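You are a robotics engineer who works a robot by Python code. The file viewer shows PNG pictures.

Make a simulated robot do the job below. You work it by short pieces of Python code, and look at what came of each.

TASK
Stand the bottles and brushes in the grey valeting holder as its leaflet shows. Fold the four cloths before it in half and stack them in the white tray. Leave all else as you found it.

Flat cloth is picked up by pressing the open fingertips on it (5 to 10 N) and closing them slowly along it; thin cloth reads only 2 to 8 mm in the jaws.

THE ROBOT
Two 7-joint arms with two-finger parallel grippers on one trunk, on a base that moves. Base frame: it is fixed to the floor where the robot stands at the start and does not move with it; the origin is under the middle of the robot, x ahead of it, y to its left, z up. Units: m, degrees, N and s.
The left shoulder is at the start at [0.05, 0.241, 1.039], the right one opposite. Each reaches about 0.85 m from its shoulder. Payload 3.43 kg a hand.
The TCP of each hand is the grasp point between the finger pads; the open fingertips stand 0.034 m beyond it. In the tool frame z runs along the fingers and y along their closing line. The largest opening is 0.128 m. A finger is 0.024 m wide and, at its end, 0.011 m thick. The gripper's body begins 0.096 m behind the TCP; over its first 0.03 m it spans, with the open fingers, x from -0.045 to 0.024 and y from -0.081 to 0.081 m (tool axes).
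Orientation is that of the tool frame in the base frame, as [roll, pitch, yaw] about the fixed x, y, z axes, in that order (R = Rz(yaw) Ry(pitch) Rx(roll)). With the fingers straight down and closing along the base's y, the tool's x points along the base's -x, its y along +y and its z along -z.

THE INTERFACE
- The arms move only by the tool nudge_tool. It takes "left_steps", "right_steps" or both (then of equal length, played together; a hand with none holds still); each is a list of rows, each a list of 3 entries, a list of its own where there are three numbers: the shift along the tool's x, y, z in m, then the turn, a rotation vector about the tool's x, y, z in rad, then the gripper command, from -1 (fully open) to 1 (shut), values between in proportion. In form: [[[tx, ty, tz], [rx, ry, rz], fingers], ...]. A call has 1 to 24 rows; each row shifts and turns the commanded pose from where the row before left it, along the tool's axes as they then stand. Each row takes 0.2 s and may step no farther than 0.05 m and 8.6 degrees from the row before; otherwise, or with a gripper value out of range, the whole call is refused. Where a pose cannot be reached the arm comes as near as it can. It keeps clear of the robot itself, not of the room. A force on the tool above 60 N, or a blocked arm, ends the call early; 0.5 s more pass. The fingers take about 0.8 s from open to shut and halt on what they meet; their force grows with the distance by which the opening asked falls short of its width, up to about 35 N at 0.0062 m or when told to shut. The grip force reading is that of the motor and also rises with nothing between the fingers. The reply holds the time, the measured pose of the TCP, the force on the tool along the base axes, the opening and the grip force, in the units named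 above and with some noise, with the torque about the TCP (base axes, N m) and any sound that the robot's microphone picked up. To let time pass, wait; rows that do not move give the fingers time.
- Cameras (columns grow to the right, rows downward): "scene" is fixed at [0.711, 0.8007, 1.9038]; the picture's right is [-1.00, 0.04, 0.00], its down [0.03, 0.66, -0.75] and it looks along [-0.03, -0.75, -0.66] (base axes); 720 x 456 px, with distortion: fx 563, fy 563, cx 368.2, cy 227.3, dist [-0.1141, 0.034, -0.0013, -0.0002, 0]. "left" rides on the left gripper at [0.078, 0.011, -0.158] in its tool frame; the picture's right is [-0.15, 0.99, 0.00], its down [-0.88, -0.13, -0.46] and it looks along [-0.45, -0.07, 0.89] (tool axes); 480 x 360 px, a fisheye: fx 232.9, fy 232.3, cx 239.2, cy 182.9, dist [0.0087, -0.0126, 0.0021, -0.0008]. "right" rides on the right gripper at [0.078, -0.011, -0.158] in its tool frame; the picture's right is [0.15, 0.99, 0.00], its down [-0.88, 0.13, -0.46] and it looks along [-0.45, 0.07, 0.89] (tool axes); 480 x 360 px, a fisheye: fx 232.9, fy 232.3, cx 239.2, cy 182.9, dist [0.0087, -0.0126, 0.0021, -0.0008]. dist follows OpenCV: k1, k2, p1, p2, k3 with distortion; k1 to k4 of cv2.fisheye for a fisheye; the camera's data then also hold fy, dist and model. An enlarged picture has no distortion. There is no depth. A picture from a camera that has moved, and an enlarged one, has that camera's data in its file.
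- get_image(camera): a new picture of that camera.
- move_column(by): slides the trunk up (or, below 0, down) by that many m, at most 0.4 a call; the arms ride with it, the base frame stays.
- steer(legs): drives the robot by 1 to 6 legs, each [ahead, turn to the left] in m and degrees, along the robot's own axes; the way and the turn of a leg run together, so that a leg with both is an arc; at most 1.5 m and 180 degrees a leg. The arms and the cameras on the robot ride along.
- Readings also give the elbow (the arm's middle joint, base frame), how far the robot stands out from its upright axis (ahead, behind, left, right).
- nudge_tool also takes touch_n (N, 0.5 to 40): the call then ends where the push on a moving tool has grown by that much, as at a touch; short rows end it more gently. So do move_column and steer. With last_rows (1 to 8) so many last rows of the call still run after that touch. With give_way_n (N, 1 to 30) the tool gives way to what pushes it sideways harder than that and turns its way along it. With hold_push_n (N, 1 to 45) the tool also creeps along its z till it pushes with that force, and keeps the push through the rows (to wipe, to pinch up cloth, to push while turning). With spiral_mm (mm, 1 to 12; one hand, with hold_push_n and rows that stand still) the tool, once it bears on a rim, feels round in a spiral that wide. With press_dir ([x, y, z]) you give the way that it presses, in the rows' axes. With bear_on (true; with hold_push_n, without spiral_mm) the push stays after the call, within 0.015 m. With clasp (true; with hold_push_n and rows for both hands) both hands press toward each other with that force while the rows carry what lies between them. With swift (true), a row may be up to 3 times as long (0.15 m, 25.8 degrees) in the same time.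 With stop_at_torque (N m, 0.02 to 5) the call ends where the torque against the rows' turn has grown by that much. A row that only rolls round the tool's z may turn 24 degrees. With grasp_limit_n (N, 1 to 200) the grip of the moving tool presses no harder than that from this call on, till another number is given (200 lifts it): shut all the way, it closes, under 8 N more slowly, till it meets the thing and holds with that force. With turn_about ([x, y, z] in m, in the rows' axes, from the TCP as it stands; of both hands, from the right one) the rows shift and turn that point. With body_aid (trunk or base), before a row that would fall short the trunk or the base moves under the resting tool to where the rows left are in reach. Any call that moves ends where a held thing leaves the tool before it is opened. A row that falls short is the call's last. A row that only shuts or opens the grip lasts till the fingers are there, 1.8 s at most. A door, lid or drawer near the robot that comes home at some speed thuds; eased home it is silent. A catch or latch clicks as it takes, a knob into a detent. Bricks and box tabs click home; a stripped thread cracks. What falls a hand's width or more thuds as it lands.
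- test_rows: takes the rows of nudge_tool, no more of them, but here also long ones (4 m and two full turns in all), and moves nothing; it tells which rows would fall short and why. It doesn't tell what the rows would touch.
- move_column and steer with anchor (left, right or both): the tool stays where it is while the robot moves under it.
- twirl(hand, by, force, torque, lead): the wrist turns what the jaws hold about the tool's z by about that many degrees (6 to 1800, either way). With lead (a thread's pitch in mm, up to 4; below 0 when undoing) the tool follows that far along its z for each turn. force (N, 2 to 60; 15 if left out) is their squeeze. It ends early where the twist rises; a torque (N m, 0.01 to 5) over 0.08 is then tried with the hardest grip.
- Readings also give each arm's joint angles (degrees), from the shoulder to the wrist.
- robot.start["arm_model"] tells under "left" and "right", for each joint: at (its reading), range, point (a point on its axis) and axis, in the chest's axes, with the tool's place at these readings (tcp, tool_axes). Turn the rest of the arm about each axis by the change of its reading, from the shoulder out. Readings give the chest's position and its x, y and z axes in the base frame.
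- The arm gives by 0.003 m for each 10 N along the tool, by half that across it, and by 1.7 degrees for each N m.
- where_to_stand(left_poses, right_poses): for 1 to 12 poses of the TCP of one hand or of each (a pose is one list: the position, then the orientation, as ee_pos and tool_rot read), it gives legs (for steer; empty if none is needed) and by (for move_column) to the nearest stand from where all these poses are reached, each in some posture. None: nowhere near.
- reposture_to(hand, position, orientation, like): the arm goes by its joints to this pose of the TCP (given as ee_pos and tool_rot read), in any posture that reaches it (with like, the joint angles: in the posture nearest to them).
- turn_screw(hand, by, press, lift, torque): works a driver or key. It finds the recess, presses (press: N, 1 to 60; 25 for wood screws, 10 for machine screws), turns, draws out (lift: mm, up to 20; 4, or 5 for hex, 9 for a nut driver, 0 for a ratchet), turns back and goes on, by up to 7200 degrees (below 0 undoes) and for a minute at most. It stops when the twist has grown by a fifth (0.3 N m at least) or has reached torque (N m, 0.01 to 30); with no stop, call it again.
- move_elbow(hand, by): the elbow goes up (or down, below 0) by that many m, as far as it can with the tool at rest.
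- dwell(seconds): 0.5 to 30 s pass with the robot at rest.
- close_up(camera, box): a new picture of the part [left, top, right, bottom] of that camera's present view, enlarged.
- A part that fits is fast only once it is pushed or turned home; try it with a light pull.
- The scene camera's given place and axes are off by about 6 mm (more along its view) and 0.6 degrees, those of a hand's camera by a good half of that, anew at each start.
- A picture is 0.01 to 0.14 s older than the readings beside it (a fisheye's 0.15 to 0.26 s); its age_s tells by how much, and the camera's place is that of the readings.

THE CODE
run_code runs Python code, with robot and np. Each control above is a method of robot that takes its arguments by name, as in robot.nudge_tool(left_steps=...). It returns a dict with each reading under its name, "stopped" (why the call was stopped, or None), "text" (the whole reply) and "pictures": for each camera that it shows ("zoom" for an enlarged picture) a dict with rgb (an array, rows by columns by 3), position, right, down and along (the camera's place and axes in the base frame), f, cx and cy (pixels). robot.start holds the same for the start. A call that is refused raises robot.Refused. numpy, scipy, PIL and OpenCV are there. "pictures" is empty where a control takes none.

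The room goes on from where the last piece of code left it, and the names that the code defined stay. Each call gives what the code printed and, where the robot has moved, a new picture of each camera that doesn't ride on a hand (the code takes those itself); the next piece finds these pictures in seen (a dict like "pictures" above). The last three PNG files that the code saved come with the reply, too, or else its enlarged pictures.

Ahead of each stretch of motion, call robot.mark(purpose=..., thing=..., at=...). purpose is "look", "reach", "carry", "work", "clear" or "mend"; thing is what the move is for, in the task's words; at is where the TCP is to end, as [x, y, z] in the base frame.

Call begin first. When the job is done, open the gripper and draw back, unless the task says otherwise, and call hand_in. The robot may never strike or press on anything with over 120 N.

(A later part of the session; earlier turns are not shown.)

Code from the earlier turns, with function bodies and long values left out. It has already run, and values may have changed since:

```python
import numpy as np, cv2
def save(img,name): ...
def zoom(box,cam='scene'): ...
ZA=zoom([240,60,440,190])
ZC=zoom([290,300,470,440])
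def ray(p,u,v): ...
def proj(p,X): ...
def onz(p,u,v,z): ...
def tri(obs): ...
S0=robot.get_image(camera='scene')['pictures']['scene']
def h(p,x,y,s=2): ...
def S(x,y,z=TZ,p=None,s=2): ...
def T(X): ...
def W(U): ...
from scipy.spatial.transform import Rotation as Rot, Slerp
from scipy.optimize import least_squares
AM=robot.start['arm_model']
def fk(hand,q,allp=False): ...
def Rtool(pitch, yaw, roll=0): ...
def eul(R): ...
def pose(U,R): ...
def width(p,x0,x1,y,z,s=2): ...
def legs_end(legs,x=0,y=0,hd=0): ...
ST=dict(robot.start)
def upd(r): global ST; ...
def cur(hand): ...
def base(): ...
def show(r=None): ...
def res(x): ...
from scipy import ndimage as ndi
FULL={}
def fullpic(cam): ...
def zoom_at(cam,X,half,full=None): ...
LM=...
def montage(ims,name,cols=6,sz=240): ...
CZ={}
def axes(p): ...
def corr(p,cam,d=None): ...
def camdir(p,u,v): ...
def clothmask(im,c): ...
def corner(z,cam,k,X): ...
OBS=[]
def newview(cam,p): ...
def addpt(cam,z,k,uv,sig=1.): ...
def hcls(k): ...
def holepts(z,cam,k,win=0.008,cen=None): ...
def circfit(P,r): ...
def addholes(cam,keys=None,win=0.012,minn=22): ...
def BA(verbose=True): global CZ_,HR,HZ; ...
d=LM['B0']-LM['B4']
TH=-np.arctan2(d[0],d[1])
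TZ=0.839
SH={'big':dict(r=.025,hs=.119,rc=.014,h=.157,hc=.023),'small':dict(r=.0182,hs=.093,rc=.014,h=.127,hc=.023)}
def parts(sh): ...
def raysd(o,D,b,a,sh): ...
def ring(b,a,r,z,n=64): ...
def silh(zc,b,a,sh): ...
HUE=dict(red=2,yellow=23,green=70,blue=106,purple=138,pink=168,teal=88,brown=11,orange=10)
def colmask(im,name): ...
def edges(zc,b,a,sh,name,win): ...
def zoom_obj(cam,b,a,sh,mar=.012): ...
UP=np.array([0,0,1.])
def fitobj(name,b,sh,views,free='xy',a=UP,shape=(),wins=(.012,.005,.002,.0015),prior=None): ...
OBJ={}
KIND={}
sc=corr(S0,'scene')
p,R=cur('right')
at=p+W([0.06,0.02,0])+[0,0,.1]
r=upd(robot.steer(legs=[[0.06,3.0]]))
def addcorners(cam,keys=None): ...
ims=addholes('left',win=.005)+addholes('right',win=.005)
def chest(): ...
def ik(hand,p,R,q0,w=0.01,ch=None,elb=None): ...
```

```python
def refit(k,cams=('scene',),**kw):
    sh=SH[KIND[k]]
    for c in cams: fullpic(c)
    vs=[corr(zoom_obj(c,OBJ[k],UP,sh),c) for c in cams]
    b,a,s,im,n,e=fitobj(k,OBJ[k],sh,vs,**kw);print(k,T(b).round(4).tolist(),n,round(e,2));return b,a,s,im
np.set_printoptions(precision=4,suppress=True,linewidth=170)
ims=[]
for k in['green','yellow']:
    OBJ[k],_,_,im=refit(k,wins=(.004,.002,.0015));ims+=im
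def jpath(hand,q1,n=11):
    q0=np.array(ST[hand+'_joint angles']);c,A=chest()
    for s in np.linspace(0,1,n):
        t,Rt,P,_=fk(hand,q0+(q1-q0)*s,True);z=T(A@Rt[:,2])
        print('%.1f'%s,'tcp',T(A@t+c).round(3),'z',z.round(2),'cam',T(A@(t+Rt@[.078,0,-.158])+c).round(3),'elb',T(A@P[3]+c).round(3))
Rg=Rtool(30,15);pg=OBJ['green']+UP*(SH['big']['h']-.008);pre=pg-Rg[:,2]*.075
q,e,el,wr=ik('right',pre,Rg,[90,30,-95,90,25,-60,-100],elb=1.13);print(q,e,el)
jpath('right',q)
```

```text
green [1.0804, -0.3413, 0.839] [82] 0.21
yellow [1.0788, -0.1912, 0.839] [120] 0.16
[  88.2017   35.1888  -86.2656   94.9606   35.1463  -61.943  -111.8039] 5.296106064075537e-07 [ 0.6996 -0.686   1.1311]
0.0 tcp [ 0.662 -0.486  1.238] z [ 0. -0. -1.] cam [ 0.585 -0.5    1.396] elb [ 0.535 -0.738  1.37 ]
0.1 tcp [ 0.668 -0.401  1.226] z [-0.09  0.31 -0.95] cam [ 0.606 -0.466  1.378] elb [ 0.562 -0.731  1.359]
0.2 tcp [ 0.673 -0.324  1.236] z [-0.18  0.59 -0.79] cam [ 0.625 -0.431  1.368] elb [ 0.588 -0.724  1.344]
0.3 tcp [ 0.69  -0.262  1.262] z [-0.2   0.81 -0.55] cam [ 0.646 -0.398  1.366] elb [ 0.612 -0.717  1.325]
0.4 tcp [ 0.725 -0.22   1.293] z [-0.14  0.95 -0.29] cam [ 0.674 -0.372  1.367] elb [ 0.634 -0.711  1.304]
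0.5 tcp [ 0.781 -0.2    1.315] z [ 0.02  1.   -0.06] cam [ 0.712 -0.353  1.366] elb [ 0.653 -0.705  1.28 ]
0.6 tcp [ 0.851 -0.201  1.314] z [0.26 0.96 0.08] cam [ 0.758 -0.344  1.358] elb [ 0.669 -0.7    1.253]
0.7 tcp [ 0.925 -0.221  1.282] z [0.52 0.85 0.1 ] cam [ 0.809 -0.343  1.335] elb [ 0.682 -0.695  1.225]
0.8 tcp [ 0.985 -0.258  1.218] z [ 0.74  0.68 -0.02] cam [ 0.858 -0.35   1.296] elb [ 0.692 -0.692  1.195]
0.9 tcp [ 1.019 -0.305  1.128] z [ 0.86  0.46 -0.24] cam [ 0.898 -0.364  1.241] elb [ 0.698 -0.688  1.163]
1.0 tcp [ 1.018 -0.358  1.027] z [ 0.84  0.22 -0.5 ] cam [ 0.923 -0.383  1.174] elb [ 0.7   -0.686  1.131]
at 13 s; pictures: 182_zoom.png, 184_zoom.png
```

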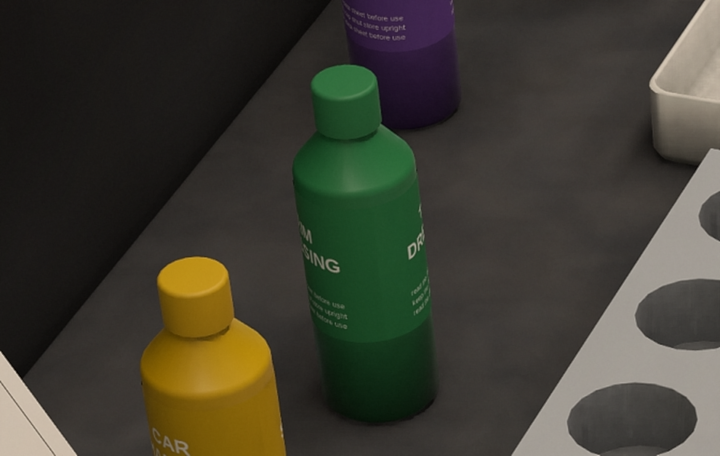

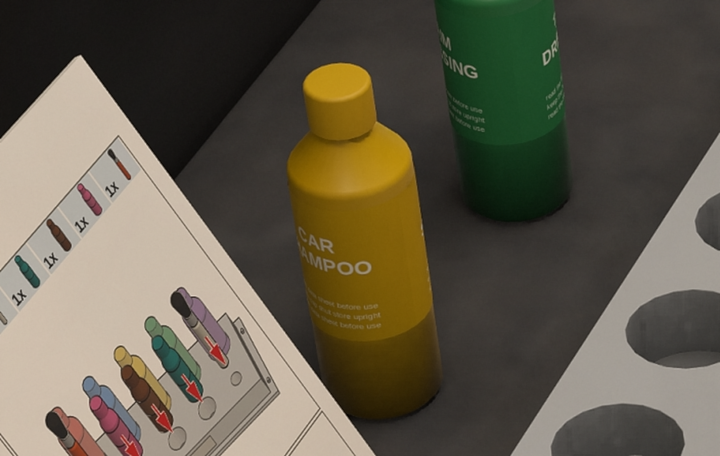

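```python
OBJ['red'],_,_,im=refit('red',wins=(.004,.002,.0015))
Rr=Rtool(30,45);pr=OBJ['red']+UP*(SH['big']['h']-.008);prer=pr-Rr[:,2]*.07+UP*.01
for elb in[1.13,1.2]:
    qr,e,el,wr=ik('left',prer,Rr,[100,100,-105,120,20,-55,-100],elb=elb);print(qr,e,el,wr)
    jpath('left',qr)
save(im[0],'m.png')
```

```text
red [0.5829, 0.3839, 0.839] [87] 0.09
[  92.8846  127.726   -88.2243  127.5226   49.5109  -47.5104 -130.2076] 2.09694968586845e-06 [0.1051 0.1219 1.13  ] [0.3955 0.1966 1.1528]
0.0 tcp [ 0.762 -0.1    1.204] z [ 0.  0. -1.] cam [ 0.685 -0.114  1.362] elb [0.493 0.016 1.371]
0.1 tcp [ 0.781 -0.128  1.183] z [ 0.08 -0.39 -0.92] cam [ 0.692 -0.083  1.329] elb [0.488 0.07  1.339]
0.2 tcp [ 0.798 -0.141  1.194] z [ 0.2  -0.7  -0.69] cam [ 0.694 -0.057  1.308] elb [0.473 0.118 1.301]
0.3 tcp [ 0.817 -0.124  1.222] z [ 0.36 -0.85 -0.39] cam [ 0.692 -0.027  1.297] elb [0.447 0.157 1.26 ]
0.4 tcp [ 0.834 -0.073  1.249] z [ 0.57 -0.82 -0.1 ] cam [0.686 0.013 1.293] elb [0.411 0.186 1.22 ]
0.5 tcp [0.841 0.008 1.26 ] z [ 0.77 -0.63  0.11] cam [0.675 0.062 1.288] elb [0.367 0.204 1.184]
0.6 tcp [0.829 0.105 1.247] z [ 0.92 -0.34  0.19] cam [0.656 0.117 1.277] elb [0.316 0.21  1.154]
0.7 tcp [0.792 0.2   1.209] z [ 0.99 -0.02  0.13] cam [0.625 0.172 1.26 ] elb [0.261 0.205 1.133]
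0.8 tcp [0.729 0.277 1.153] z [ 0.96  0.28 -0.03] cam [0.583 0.221 1.236] elb [0.205 0.187 1.121]
0.9 tcp [0.643 0.326 1.092] z [ 0.83  0.49 -0.26] cam [0.531 0.255 1.208] elb [0.152 0.159 1.121]
1.0 tcp [0.54  0.341 1.035] z [ 0.61  0.61 -0.5 ] cam [0.471 0.272 1.181] elb [0.105 0.122 1.13 ]
[  72.0225  129.2261  -78.7462  127.5216   45.7772  -37.5504 -116.8584] 1.8625090257232588e-06 [0.1088 0.1177 1.1977] [0.3955 0.1966 1.1528]
0.0 tcp [ 0.762 -0.1    1.204] z [ 0.  0. -1.] cam [ 0.685 -0.114  1.362] elb [0.493 0.016 1.371]
0.1 tcp [ 0.779 -0.128  1.171] z [ 0.04 -0.39 -0.92] cam [ 0.697 -0.084  1.32 ] elb [0.494 0.072 1.332]
0.2 tcp [ 0.793 -0.142  1.168] z [ 0.13 -0.7  -0.7 ] cam [ 0.701 -0.056  1.291] elb [0.483 0.121 1.287]
0.3 tcp [ 0.811 -0.127  1.183] z [ 0.29 -0.87 -0.41] cam [ 0.7   -0.024  1.272] elb [0.457 0.161 1.241]
0.4 tcp [ 0.828 -0.078  1.198] z [ 0.5  -0.85 -0.14] cam [0.694 0.018 1.26 ] elb [0.418 0.189 1.199]
0.5 tcp [ 0.836 -0.001  1.2  ] z [ 0.72 -0.69  0.04] cam [0.682 0.07  1.249] elb [0.369 0.206 1.166]
0.6 tcp [0.825 0.091 1.183] z [ 0.9  -0.42  0.1 ] cam [0.661 0.126 1.235] elb [0.313 0.211 1.144]
0.7 tcp [0.789 0.183 1.149] z [ 0.99 -0.11  0.04] cam [0.627 0.181 1.218] elb [0.254 0.203 1.136]
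0.8 tcp [0.726 0.261 1.106] z [ 0.97  0.19 -0.12] cam [0.582 0.226 1.202] elb [0.197 0.184 1.143]
0.9 tcp [0.641 0.315 1.065] z [ 0.84  0.44 -0.31] cam [0.529 0.258 1.188] elb [0.147 0.155 1.165]
1.0 tcp [0.54  0.341 1.035] z [ 0.61  0.61 -0.5 ] cam [0.471 0.272 1.181] elb [0.109 0.118 1.198]
at 13 s; pictures: m.png
```

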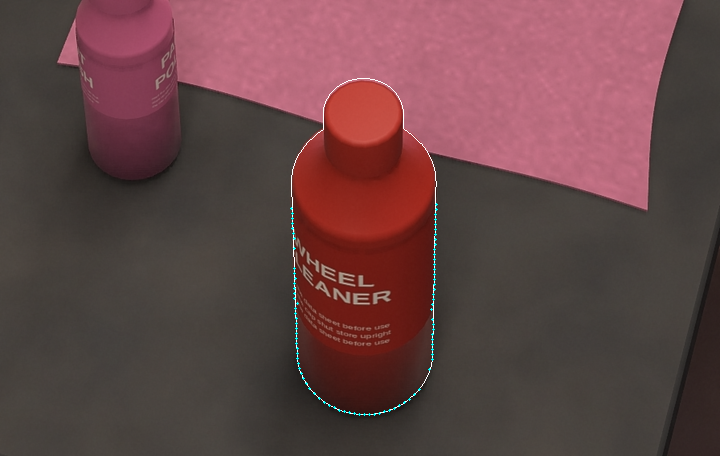

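```python
def L(x): return [float(a) for a in x]
Rr=Rtool(30,62);prer=pr-Rr[:,2]*.07+UP*.012
qr,e,el,wr=ik('left',prer,Rr,[100,100,-105,120,20,-55,-100],elb=1.13);print(qr,e,el,wr);jpath('left',qr,6)
robot.mark(purpose='reach',thing='red bottle',at=L(pr))
try:
    r=upd(robot.reposture_to(hand='left',position=L(prer),orientation=L(eul(Rr)),like=L(qr)));show()
    p=fullpic('left');save(cv2.resize(p['rgb'],None,fx=2.5,fy=2.5,interpolation=cv2.INTER_CUBIC),'l.png')
except robot.Refused as e: print(e)
```

```text
[  94.7978  115.0566  -89.6186  131.9597   34.72    -74.1375 -105.414 ] 1.0069636762541135e-06 [0.1593 0.1643 1.1288] [0.4585 0.15   1.1548]
0.0 tcp [ 0.762 -0.1    1.204] z [ 0.  0. -1.] cam [ 0.685 -0.114  1.362] elb [0.493 0.016 1.371]
0.2 tcp [ 0.817 -0.156  1.19 ] z [ 0.26 -0.66 -0.71] cam [ 0.704 -0.083  1.305] elb [0.479 0.108 1.308]
0.4 tcp [ 0.864 -0.101  1.248] z [ 0.64 -0.75 -0.13] cam [ 0.711 -0.032  1.299] elb [0.431 0.175 1.235]
0.6 tcp [0.867 0.073 1.248] z [ 0.96 -0.24  0.14] cam [0.696 0.073 1.29 ] elb [0.353 0.208 1.171]
0.8 tcp [0.765 0.254 1.152] z [ 0.91  0.41 -0.09] cam [0.63  0.185 1.243] elb [0.256 0.204 1.133]
1.0 tcp [0.554 0.33  1.037] z [ 0.41  0.76 -0.5 ] cam [0.509 0.244 1.183] elb [0.159 0.164 1.129]
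stopped None clock 17.1 base [ 0.317  -0.3462  1.1387] 10.427105249304365
left [0.5544 0.3305 1.0367] pitch 30.1 yaw 62.1 F [1.6, -1.5, 0.0] M [0.13, 0.02, 0.63] open 0.128 0.0 q [89.7, 115.1, -86.2, 131.9, 35.1, -73.0, -103.5] elb [0.1588 0.1638 1.141 ]
right [ 0.6623 -0.4863  1.2383] pitch 89.9 yaw 100.4 F [-0.2, 0.4, 0.2] M [0.02, 0.04, -0.12] open 0.128 0.1 q [159.9, 39.8, -114.6, 98.4, -36.0, 107.0, -124.7] elb [ 0.5353 -0.739   1.371 ]
at 17 s; pictures: scene, l.png
```

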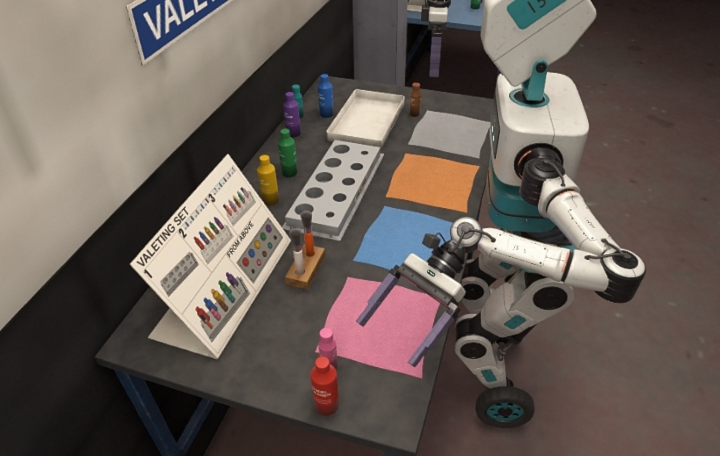

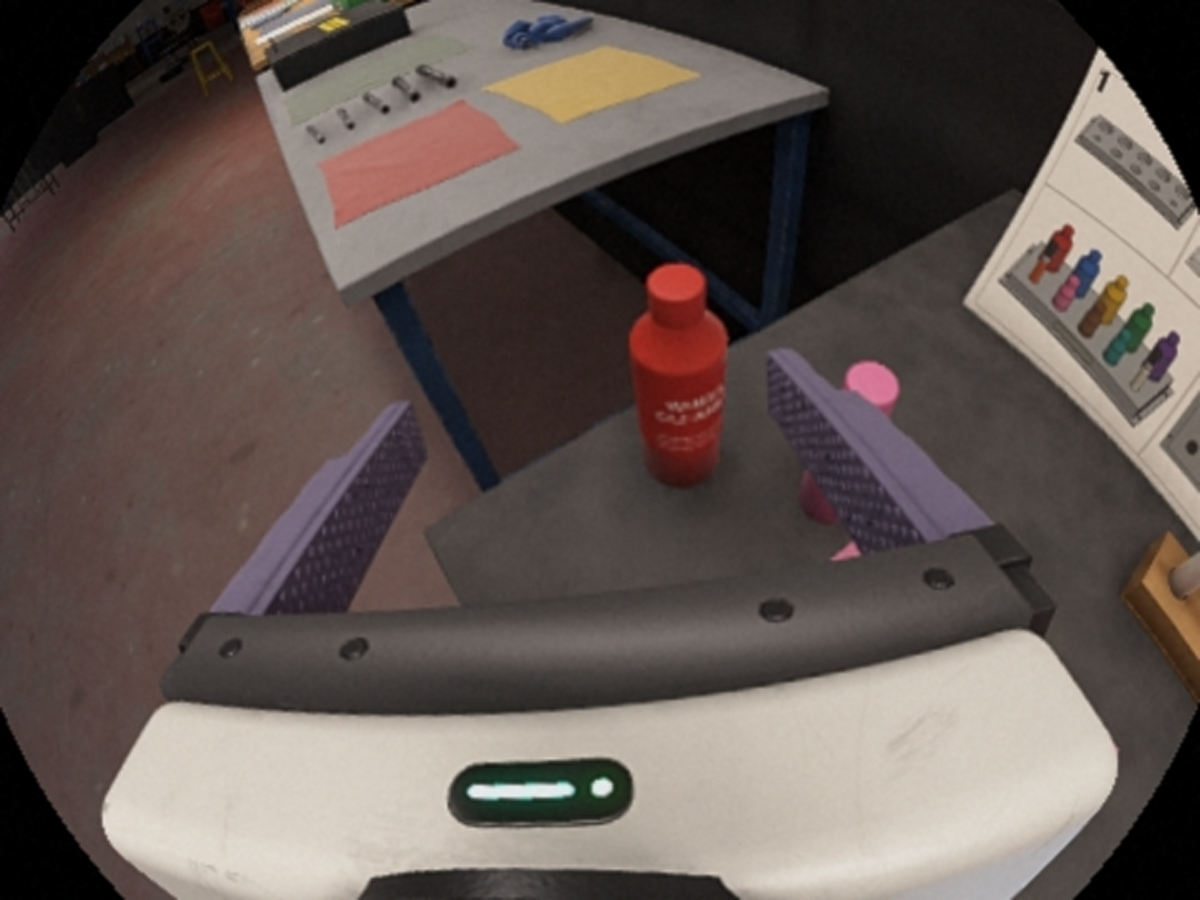

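```python
print(r['text'])
s=fullpic('scene');sc=corr(s,'scene')
old=OBJ['red'].copy()
OBJ['red']=onz(sc,323,364,TZ+.1588)-UP*.1588;print(T(OBJ['red']))
b,a,s_,im=refit('red',('scene','left'));ims=im
b2,a2,s_,im=refit('red',('scene','left'),free='xyzt');print(T(a2));OBJ['red']=b
for k in['pink','yellow','green','purple','teal','blue','brown']:
    o=OBJ[k].copy();OBJ[k],_,_,im=refit(k,wins=(.006,.003,.0015));print('  moved',T(OBJ[k]-o))
montage(ims,'m.png',cols=2,sz=640)
```

```text
clock: 17.1
left_ee_pos: [0.6338, 0.1222, 1.0367]
left_tool_rot: [-179.8, -59.9, 42.0]
left_contact_force: [1.6, -1.5, 0.0]
left_moment: [0.13, 0.02, 0.63]
left_opening: 0.128
left_gripper_force: 0.0
left_joint angles: [89.7, 115.1, -86.2, 131.9, 35.1, -73.0, -103.5]
left_elbow: [0.205, 0.1, 1.141]
right_ee_pos: [0.4574, -0.6826, 1.2383]
right_tool_rot: [179.9, 0.0, 170.5]
right_contact_force: [-0.2, 0.4, 0.2]
right_moment: [0.02, 0.04, -0.12]
right_opening: 0.128
right_gripper_force: 0.1
right_joint angles: [159.9, 39.8, -114.6, 98.4, -36.0, 107.0, -124.7]
right_elbow: [0.252, -0.877, 1.371]
trunk travel left (down, up): [-0.309, 0.092]
robot x, y, heading: [0.1781, -0.4353, -9.4]
stands out: [0.44, 0.28, 0.7, 0.5]
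chest position: [0.1803, -0.4334, 1.1387]
chest axes: [[0.9864, -0.1644, -0.0001], [0.1644, 0.9864, 0.0], [0.0001, 0.0, 1.0]]
[0.6682 0.4184 0.839 ]
red [0.6717, 0.4139, 0.839] [92, 4] 0.1
red [0.6719, 0.4137, 0.8391] [91, 4] 0.06
[-0.0044  0.0066  1.    ]
pink [0.7008, 0.3196, 0.839] [32] 0.06
  moved [-0.0013  0.002   0.    ]
yellow [1.0787, -0.1911, 0.839] [118] 0.16
  moved [-0.0001  0.0001  0.    ]
green [1.0804, -0.3412, 0.839] [82] 0.23
  moved [-0.      0.0001  0.    ]
purple [1.1623, -0.5657, 0.839] [91] 0.18
  moved [0.0002 0.004  0.    ]
teal [1.1938, -0.6855, 0.839] [73] 0.2
  moved [0.0003 0.0044 0.    ]
blue [1.0964, -0.7257, 0.839] [100] 0.19
  moved [0.0005 0.0038 0.    ]
brown [0.7818, -0.8211, 0.839] [84] 0.31
  moved [0.0011 0.0013 0.    ]
at 17 s; pictures: m.png
```

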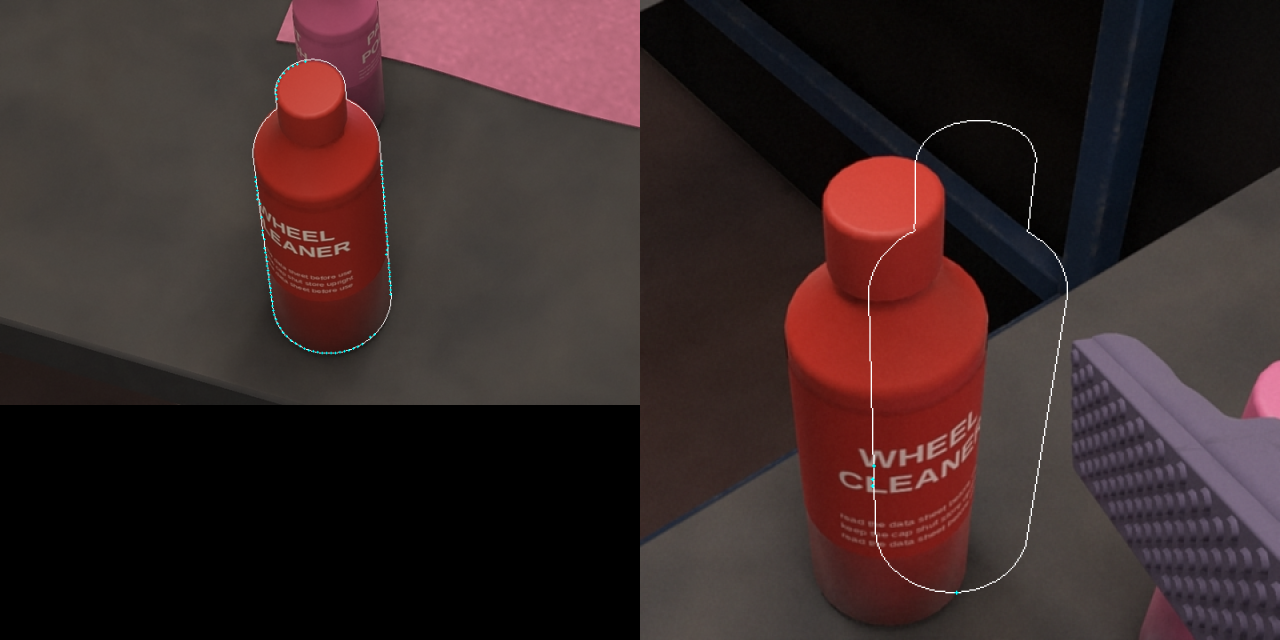

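```python
p=fullpic('left');print({k:v for k,v in p.items() if k!='rgb'})
g=robot.get_image(camera='left');print(g['text'])
pc=corr(p,'left');im=cv2.resize(p['rgb'],None,fx=2.5,fy=2.5,interpolation=cv2.INTER_CUBIC)
for X in [OBJ['red']+UP*.1588,OBJ['red'],OBJ['pink']+UP*.1232,OBJ['pink'],W([.4632,.4614,TZ]),W([1.2365,.46,TZ]),LM['pfl'],S(436,716,TZ,corr(S0,'scene'))]:
    u,v=(proj(pc,X)+.5)*2.5-.5;cv2.circle(im,(int(u),int(v)),4,(255,255,0),1)
save(im,'l.png')
```

```text
{'position': array([0.5682, 0.0485, 1.1831]), 'right': array([ 0.6104, -0.7816, -0.1287]), 'down': array([-0.7077, -0.4649, -0.5321]), 'along': array([ 0.356 ,  0.4158, -0.8369]), 'f': 232.9, 'cx': 239.2, 'cy': 182.9, 'fy': 232.3, 'dist': array([ 0.0087, -0.0126,  0.0021, -0.0008]), 'model': 'fisheye', 'age_s': 0.23}
taken
at 17 s; pictures: l.png
```

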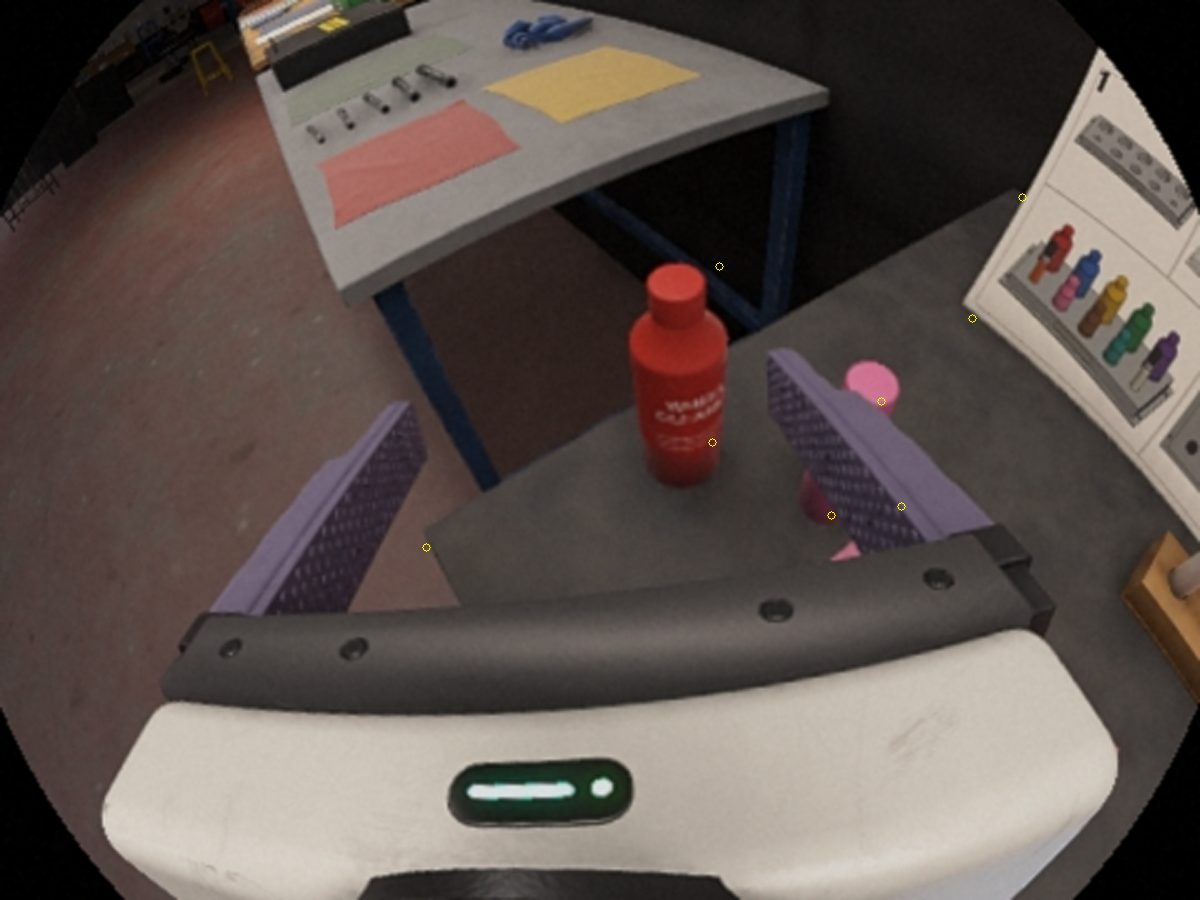

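```python
def settle(t=0.5): return upd(robot.dwell(seconds=t))
settle(0.6);show()
b,a,s_,im=refit('red',('scene',));OBJ['red']=b
b,a,s_,im=refit('red',('scene','left'),wins=(.006,.003,.0015));ims=im
b2,a2,s_,im=refit('red',('left',),wins=(.006,.003,.0015))
montage(ims,'m.png',cols=2,sz=640)
pc=corr(FULL['left'],'left');im=cv2.resize(pc['rgb'],None,fx=2.5,fy=2.5,interpolation=cv2.INTER_CUBIC)
for X in [OBJ['red']+UP*.1588,OBJ['red'],OBJ['pink']+UP*.1232,OBJ['pink'],W([.4632,.4614,TZ]),W([1.2365,.46,TZ]),LM['pfl'],S(436,716,TZ,corr(S0,'scene'))]:
    u,v=(proj(pc,X)+.5)*2.5-.5;cv2.circle(im,(int(u),int(v)),4,(255,255,0),1)
save(im,'l.png')
```

```text
stopped None clock 17.9 base [ 0.3169 -0.3462  1.1387] 10.427105249304365
left [0.5547 0.3305 1.0371] pitch 30.1 yaw 62.1 F [1.7, -1.4, 0.0] M [0.13, 0.02, 0.61] open 0.128 0.1 q [89.8, 115.0, -86.1, 131.9, 35.1, -73.0, -103.5] elb [0.1597 0.1641 1.141 ]
right [ 0.6622 -0.4863  1.2383] pitch 89.9 yaw 100.4 F [-0.1, 0.3, 0.2] M [0.05, 0.08, -0.13] open 0.128 0.0 q [159.9, 39.8, -114.6, 98.4, -36.0, 107.0, -124.7] elb [ 0.5353 -0.739   1.371 ]
red [0.6748, 0.4149, 0.839] [97] 0.13
red [0.6749, 0.4149, 0.839] [97, 3] 0.1
red [0.6785, 0.4272, 0.839] [69] 0.27
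at 18 s; pictures: scene, m.png, l.png
```

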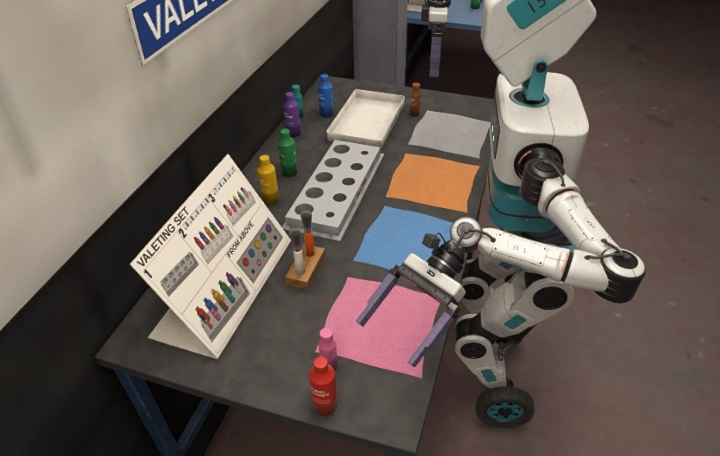

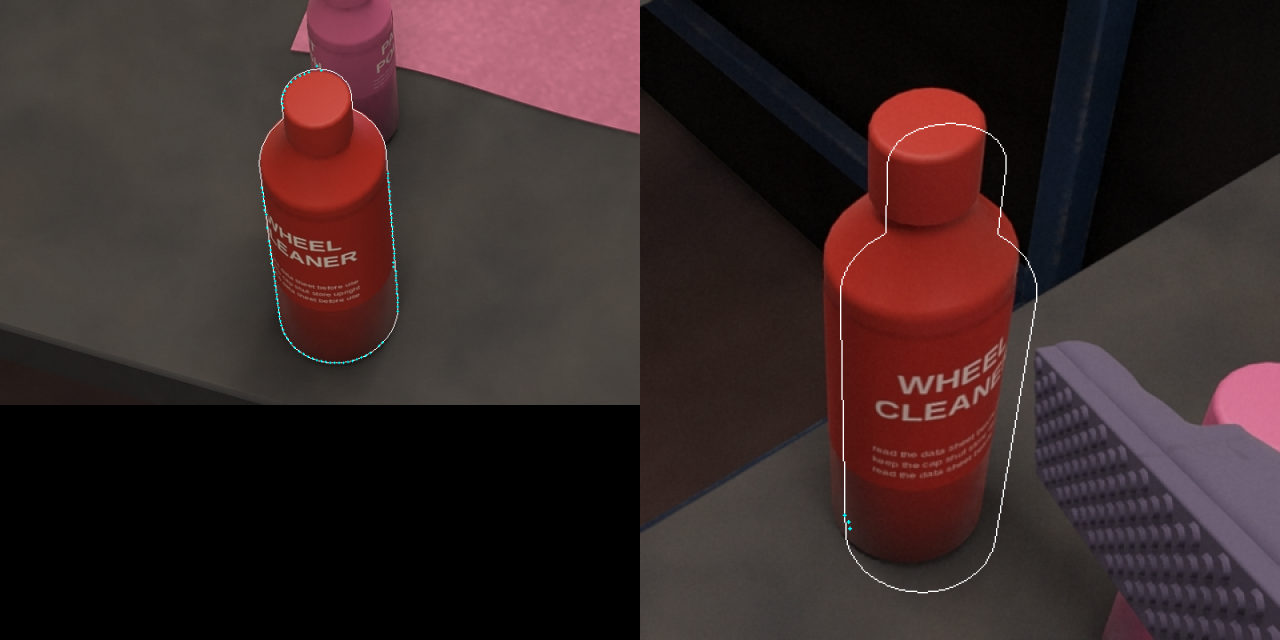

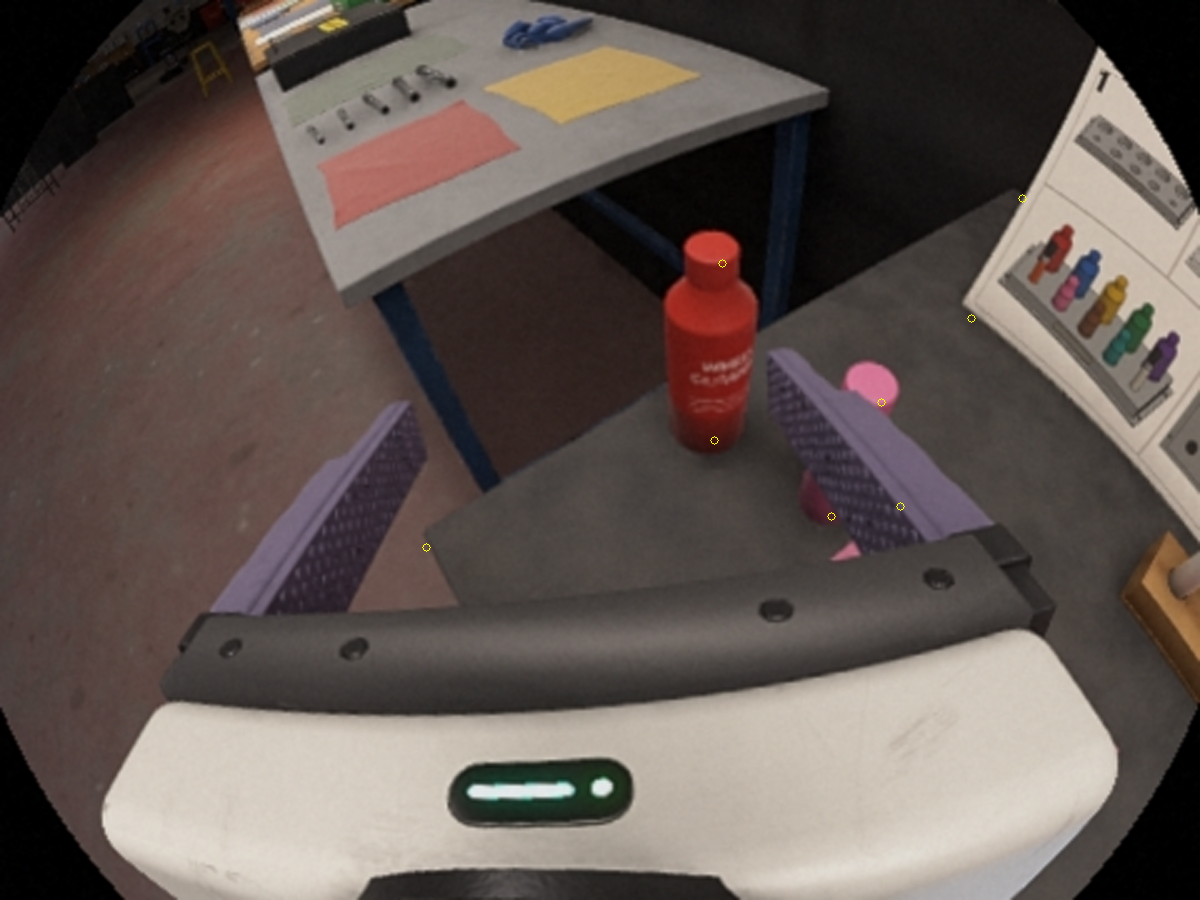

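```python
def overlay(zc,items):
    im=zc['rgb'].copy()
    for b,a,sh in items:
        m,_=silh(zc,b,a,sh);cs,_=cv2.findContours(m,cv2.RETR_LIST,cv2.CHAIN_APPROX_NONE);cv2.drawContours(im,cs,-1,(255,255,255),1)
    return im
it=[(OBJ['pink'],UP,SH['small'])]
ims=[overlay(corr(CZ['left','pfl'],'left'),it),overlay(corr(CZ['right','pfl'],'right'),it)]
z=zoom([300,130,400,240],'left');zc=corr(z,'left');im=overlay(zc,it)
for k in['pfl']: cv2.circle(im,tuple(int(a) for a in proj(zc,LM[k])),4,(255,255,0),1)
ims.append(im)
z=zoom([140,180,220,260],'left');ZTC=z;zc=corr(z,'left');im=z['rgb'].copy();cv2.circle(im,tuple(int(a) for a in proj(zc,W([.4632,.4614,TZ]))),4,(255,255,0),1);ims.append(im)
# zoom against full scene picture
z=zoom([380,350,460,456]);s=FULL['scene']
uu,vv=np.meshgrid(np.arange(720),np.arange(456));D=ray(z,uu.ravel(),vv.ravel());uv=proj(s,s['position']+D).reshape(456,720,2).astype(np.float32)
wp=cv2.remap(s['rgb'],uv[...,0],uv[...,1],cv2.INTER_CUBIC);ims.append(((wp.astype(int)+z['rgb'])//2).astype(np.uint8))
ZS=z;ims.append(z['rgb'])
montage(ims,'m.png',cols=3,sz=480)
```

```text
at 18 s; pictures: m.png
```

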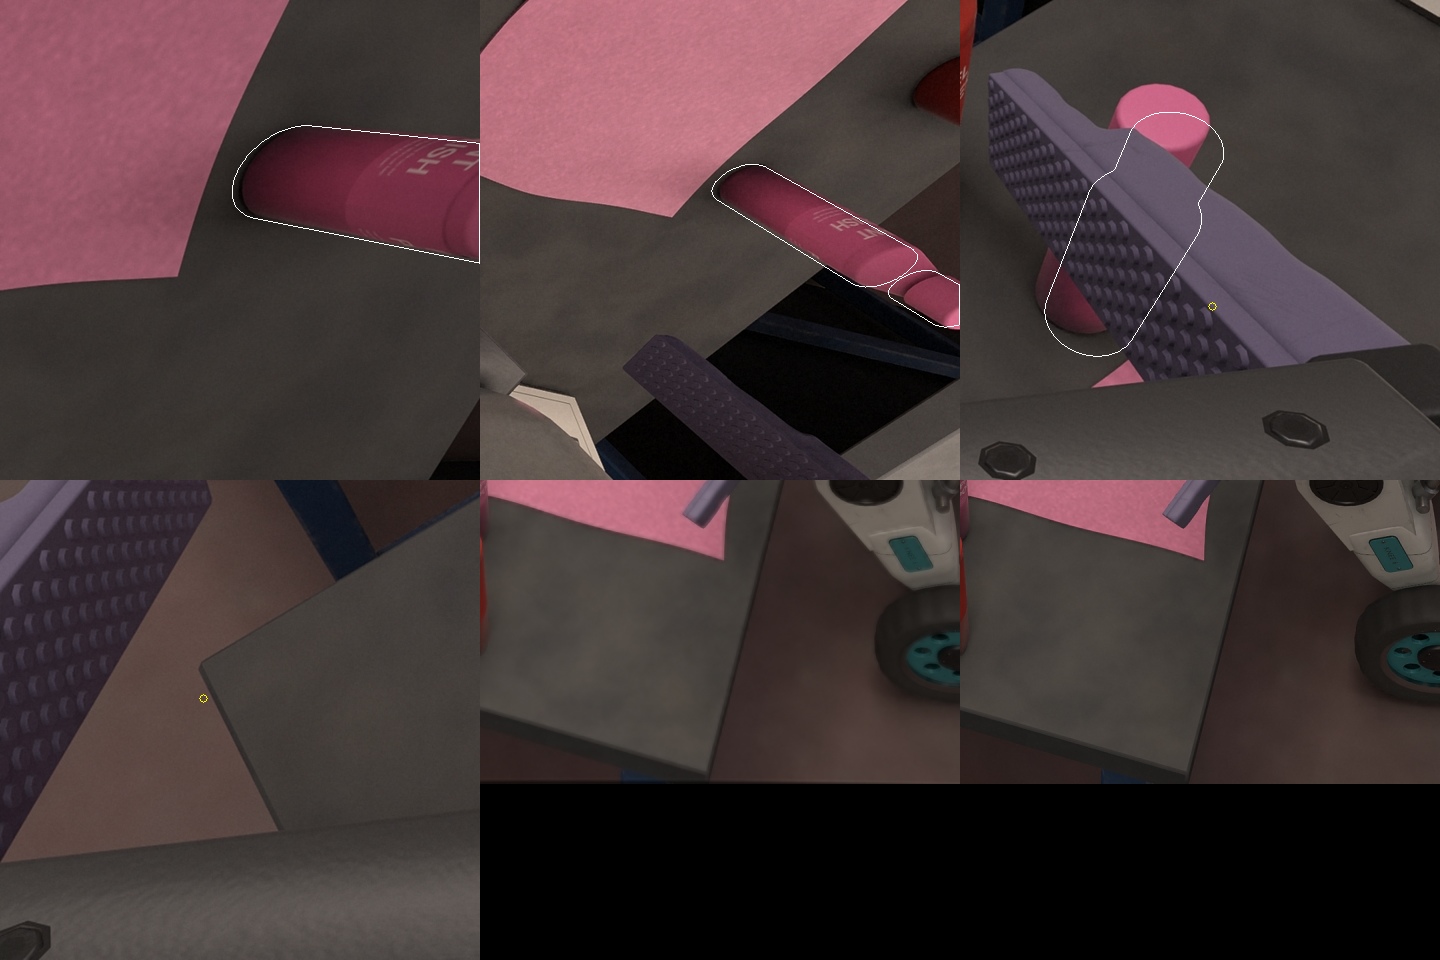

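```python
CAMT={'left':np.array([.078,.011,-.158]),'right':np.array([.078,-.011,-.158])}
def fingerlines(p,R,op):
    out=[]
    for s in(1,-1):
        y0=s*op/2;y1=s*(op/2+.011)
        out+= [[[.012,y0,-.03],[.012,y0,.034],[-.012,y0,.034],[-.012,y0,-.03]],[[.012,y0,.034],[.012,y1,.034],[-.012,y1,.034],[-.012,y0,.034]]]
    return [p+np.array(o)@R.T for o in out]
def drawl(zc,lines,s=1,im=None):
    im=cv2.resize(zc['rgb'],None,fx=s,fy=s,interpolation=cv2.INTER_CUBIC) if im is None else im
    for l in lines:
        uv=(proj(zc,l)+.5)*s-.5;cv2.polylines(im,[np.round(uv*16).astype(np.int32)],False,(255,255,0),1,cv2.LINE_AA,4)
    return im
p,R=cur('left');fl=fingerlines(p,R,.128);ims=[];FZ={}
for cam,half in[('scene',16),('left',28)]:
    for s in(1,-1):
        z=zoom_at(cam,p+R@[0,s*.068,.022],half,corr(FULL[cam],cam));FZ[cam,s]=z;ims.append(drawl(corr(z,cam),fl,1 if cam=='scene' else 1.5))
M=np.zeros((456+720,1440,3),np.uint8);M[:456,:720]=ims[0];M[:456,720:]=ims[1];M[456:,:720]=ims[2];M[456:,720:]=ims[3];save(M,'m.png')
```

```text
at 18 s; pictures: m.png
```

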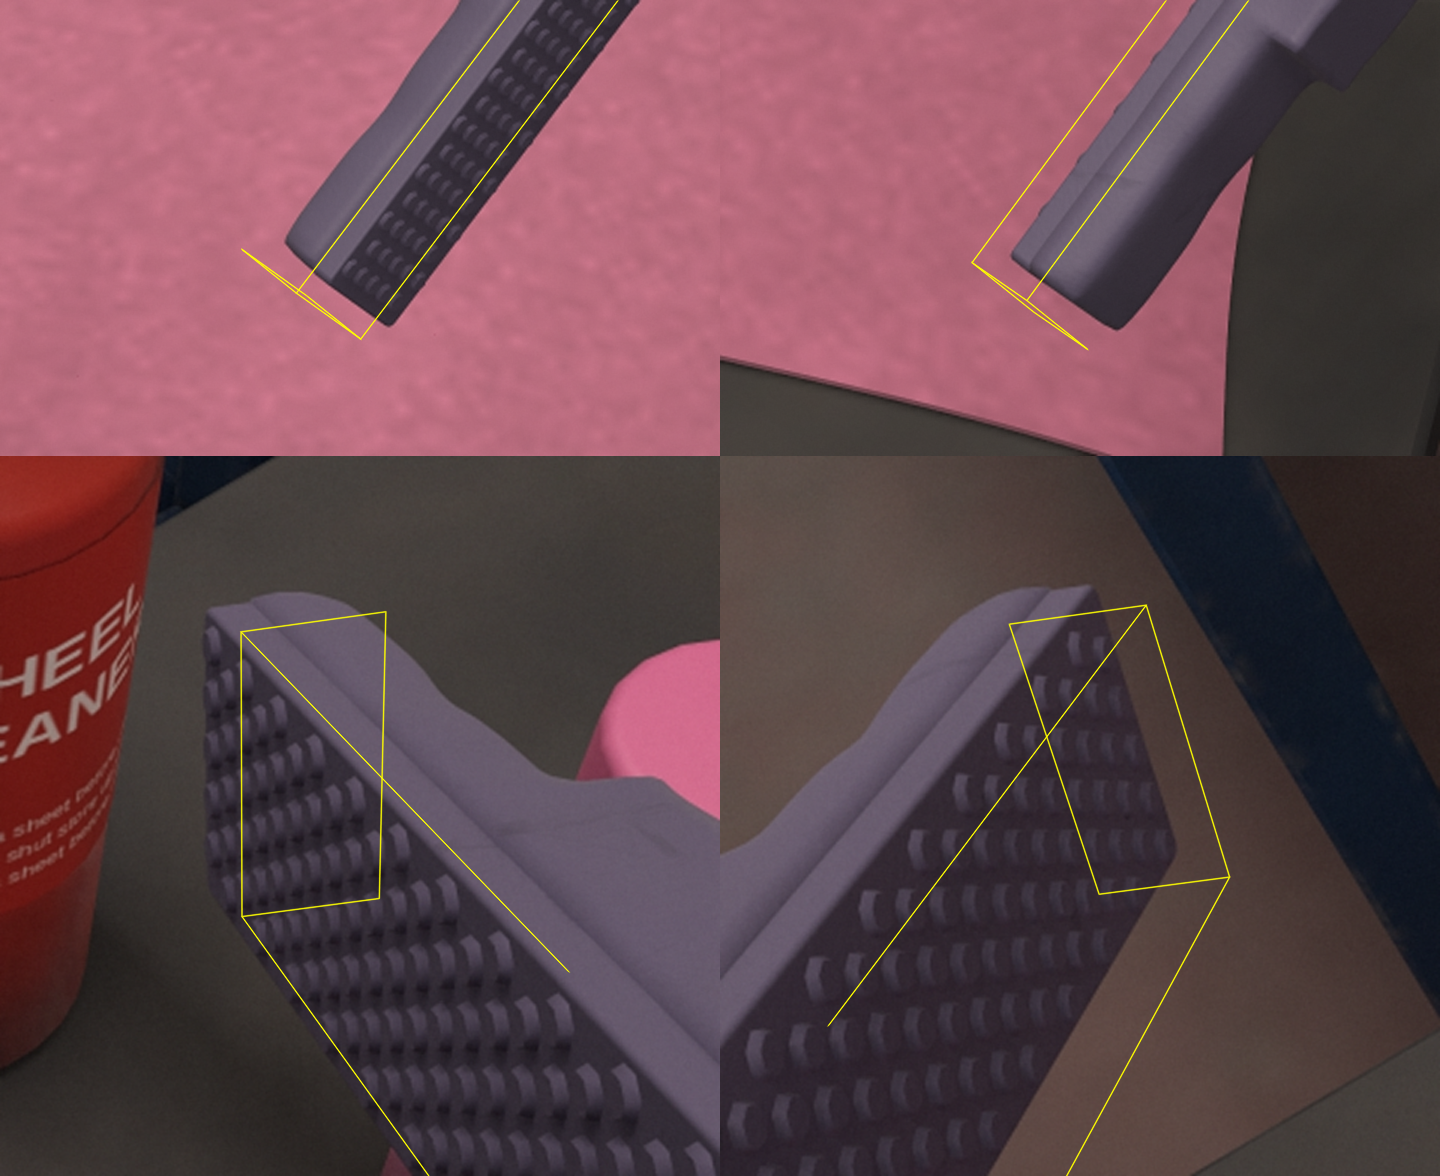

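```python
def addtool(cam,z,uv,hand,sx,sy,sig=1.,pose_=None,op=.128):
    p,R=pose_ or cur(hand)
    OBS.append(dict(t='tool',view=newview(cam,z),k=None,d=camdir(z,*uv)[0],p=p,R=R,sx=sx,sy=sy,op=op,sig=sig,own=(cam==hand),nm='t'+hand[0]))
def m2(x,y,ox,oy,s): return ((x-ox+.5)/s-.5,(y-oy+.5)/s-.5)
addtool('left',FZ['left',1],m2(206,608,0,456,1.5),'left',1,1);addtool('left',FZ['left',1],m2(209,890,0,456,1.5),'left',-1,1)
addtool('left',FZ['left',-1],m2(1092,586,720,456,1.5),'left',1,-1);addtool('left',FZ['left',-1],m2(1177,857,720,456,1.5),'left',-1,-1)
addtool('scene',FZ['scene',1],(334,280),'left',1,1);addtool('scene',FZ['scene',1],(391,327),'left',-1,1);addtool('scene',FZ['scene',-1],(291,257),'left',1,-1)
fullpic('right');p,R=cur('right');fl=fingerlines(p,R,.128);ims=[];FR={}
for cam,half in[('scene',16),('right',28)]:
    for s in(1,-1):
        z=zoom_at(cam,p+R@[0,s*.068,.022],half,corr(FULL[cam],cam));FR[cam,s]=z;zz=corr(z,cam);zz['rgb']=(255*(zz['rgb']/255.)**.6).astype(np.uint8);ims.append(drawl(zz,fl,1 if cam=='scene' else 1.5))
M=np.zeros((456+720,1440,3),np.uint8);M[:456,:720]=ims[0];M[:456,720:]=ims[1];M[456:,:720]=ims[2];M[456:,720:]=ims[3];save(M,'m.png')
```

```text
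at 18 s; pictures: m.png
```

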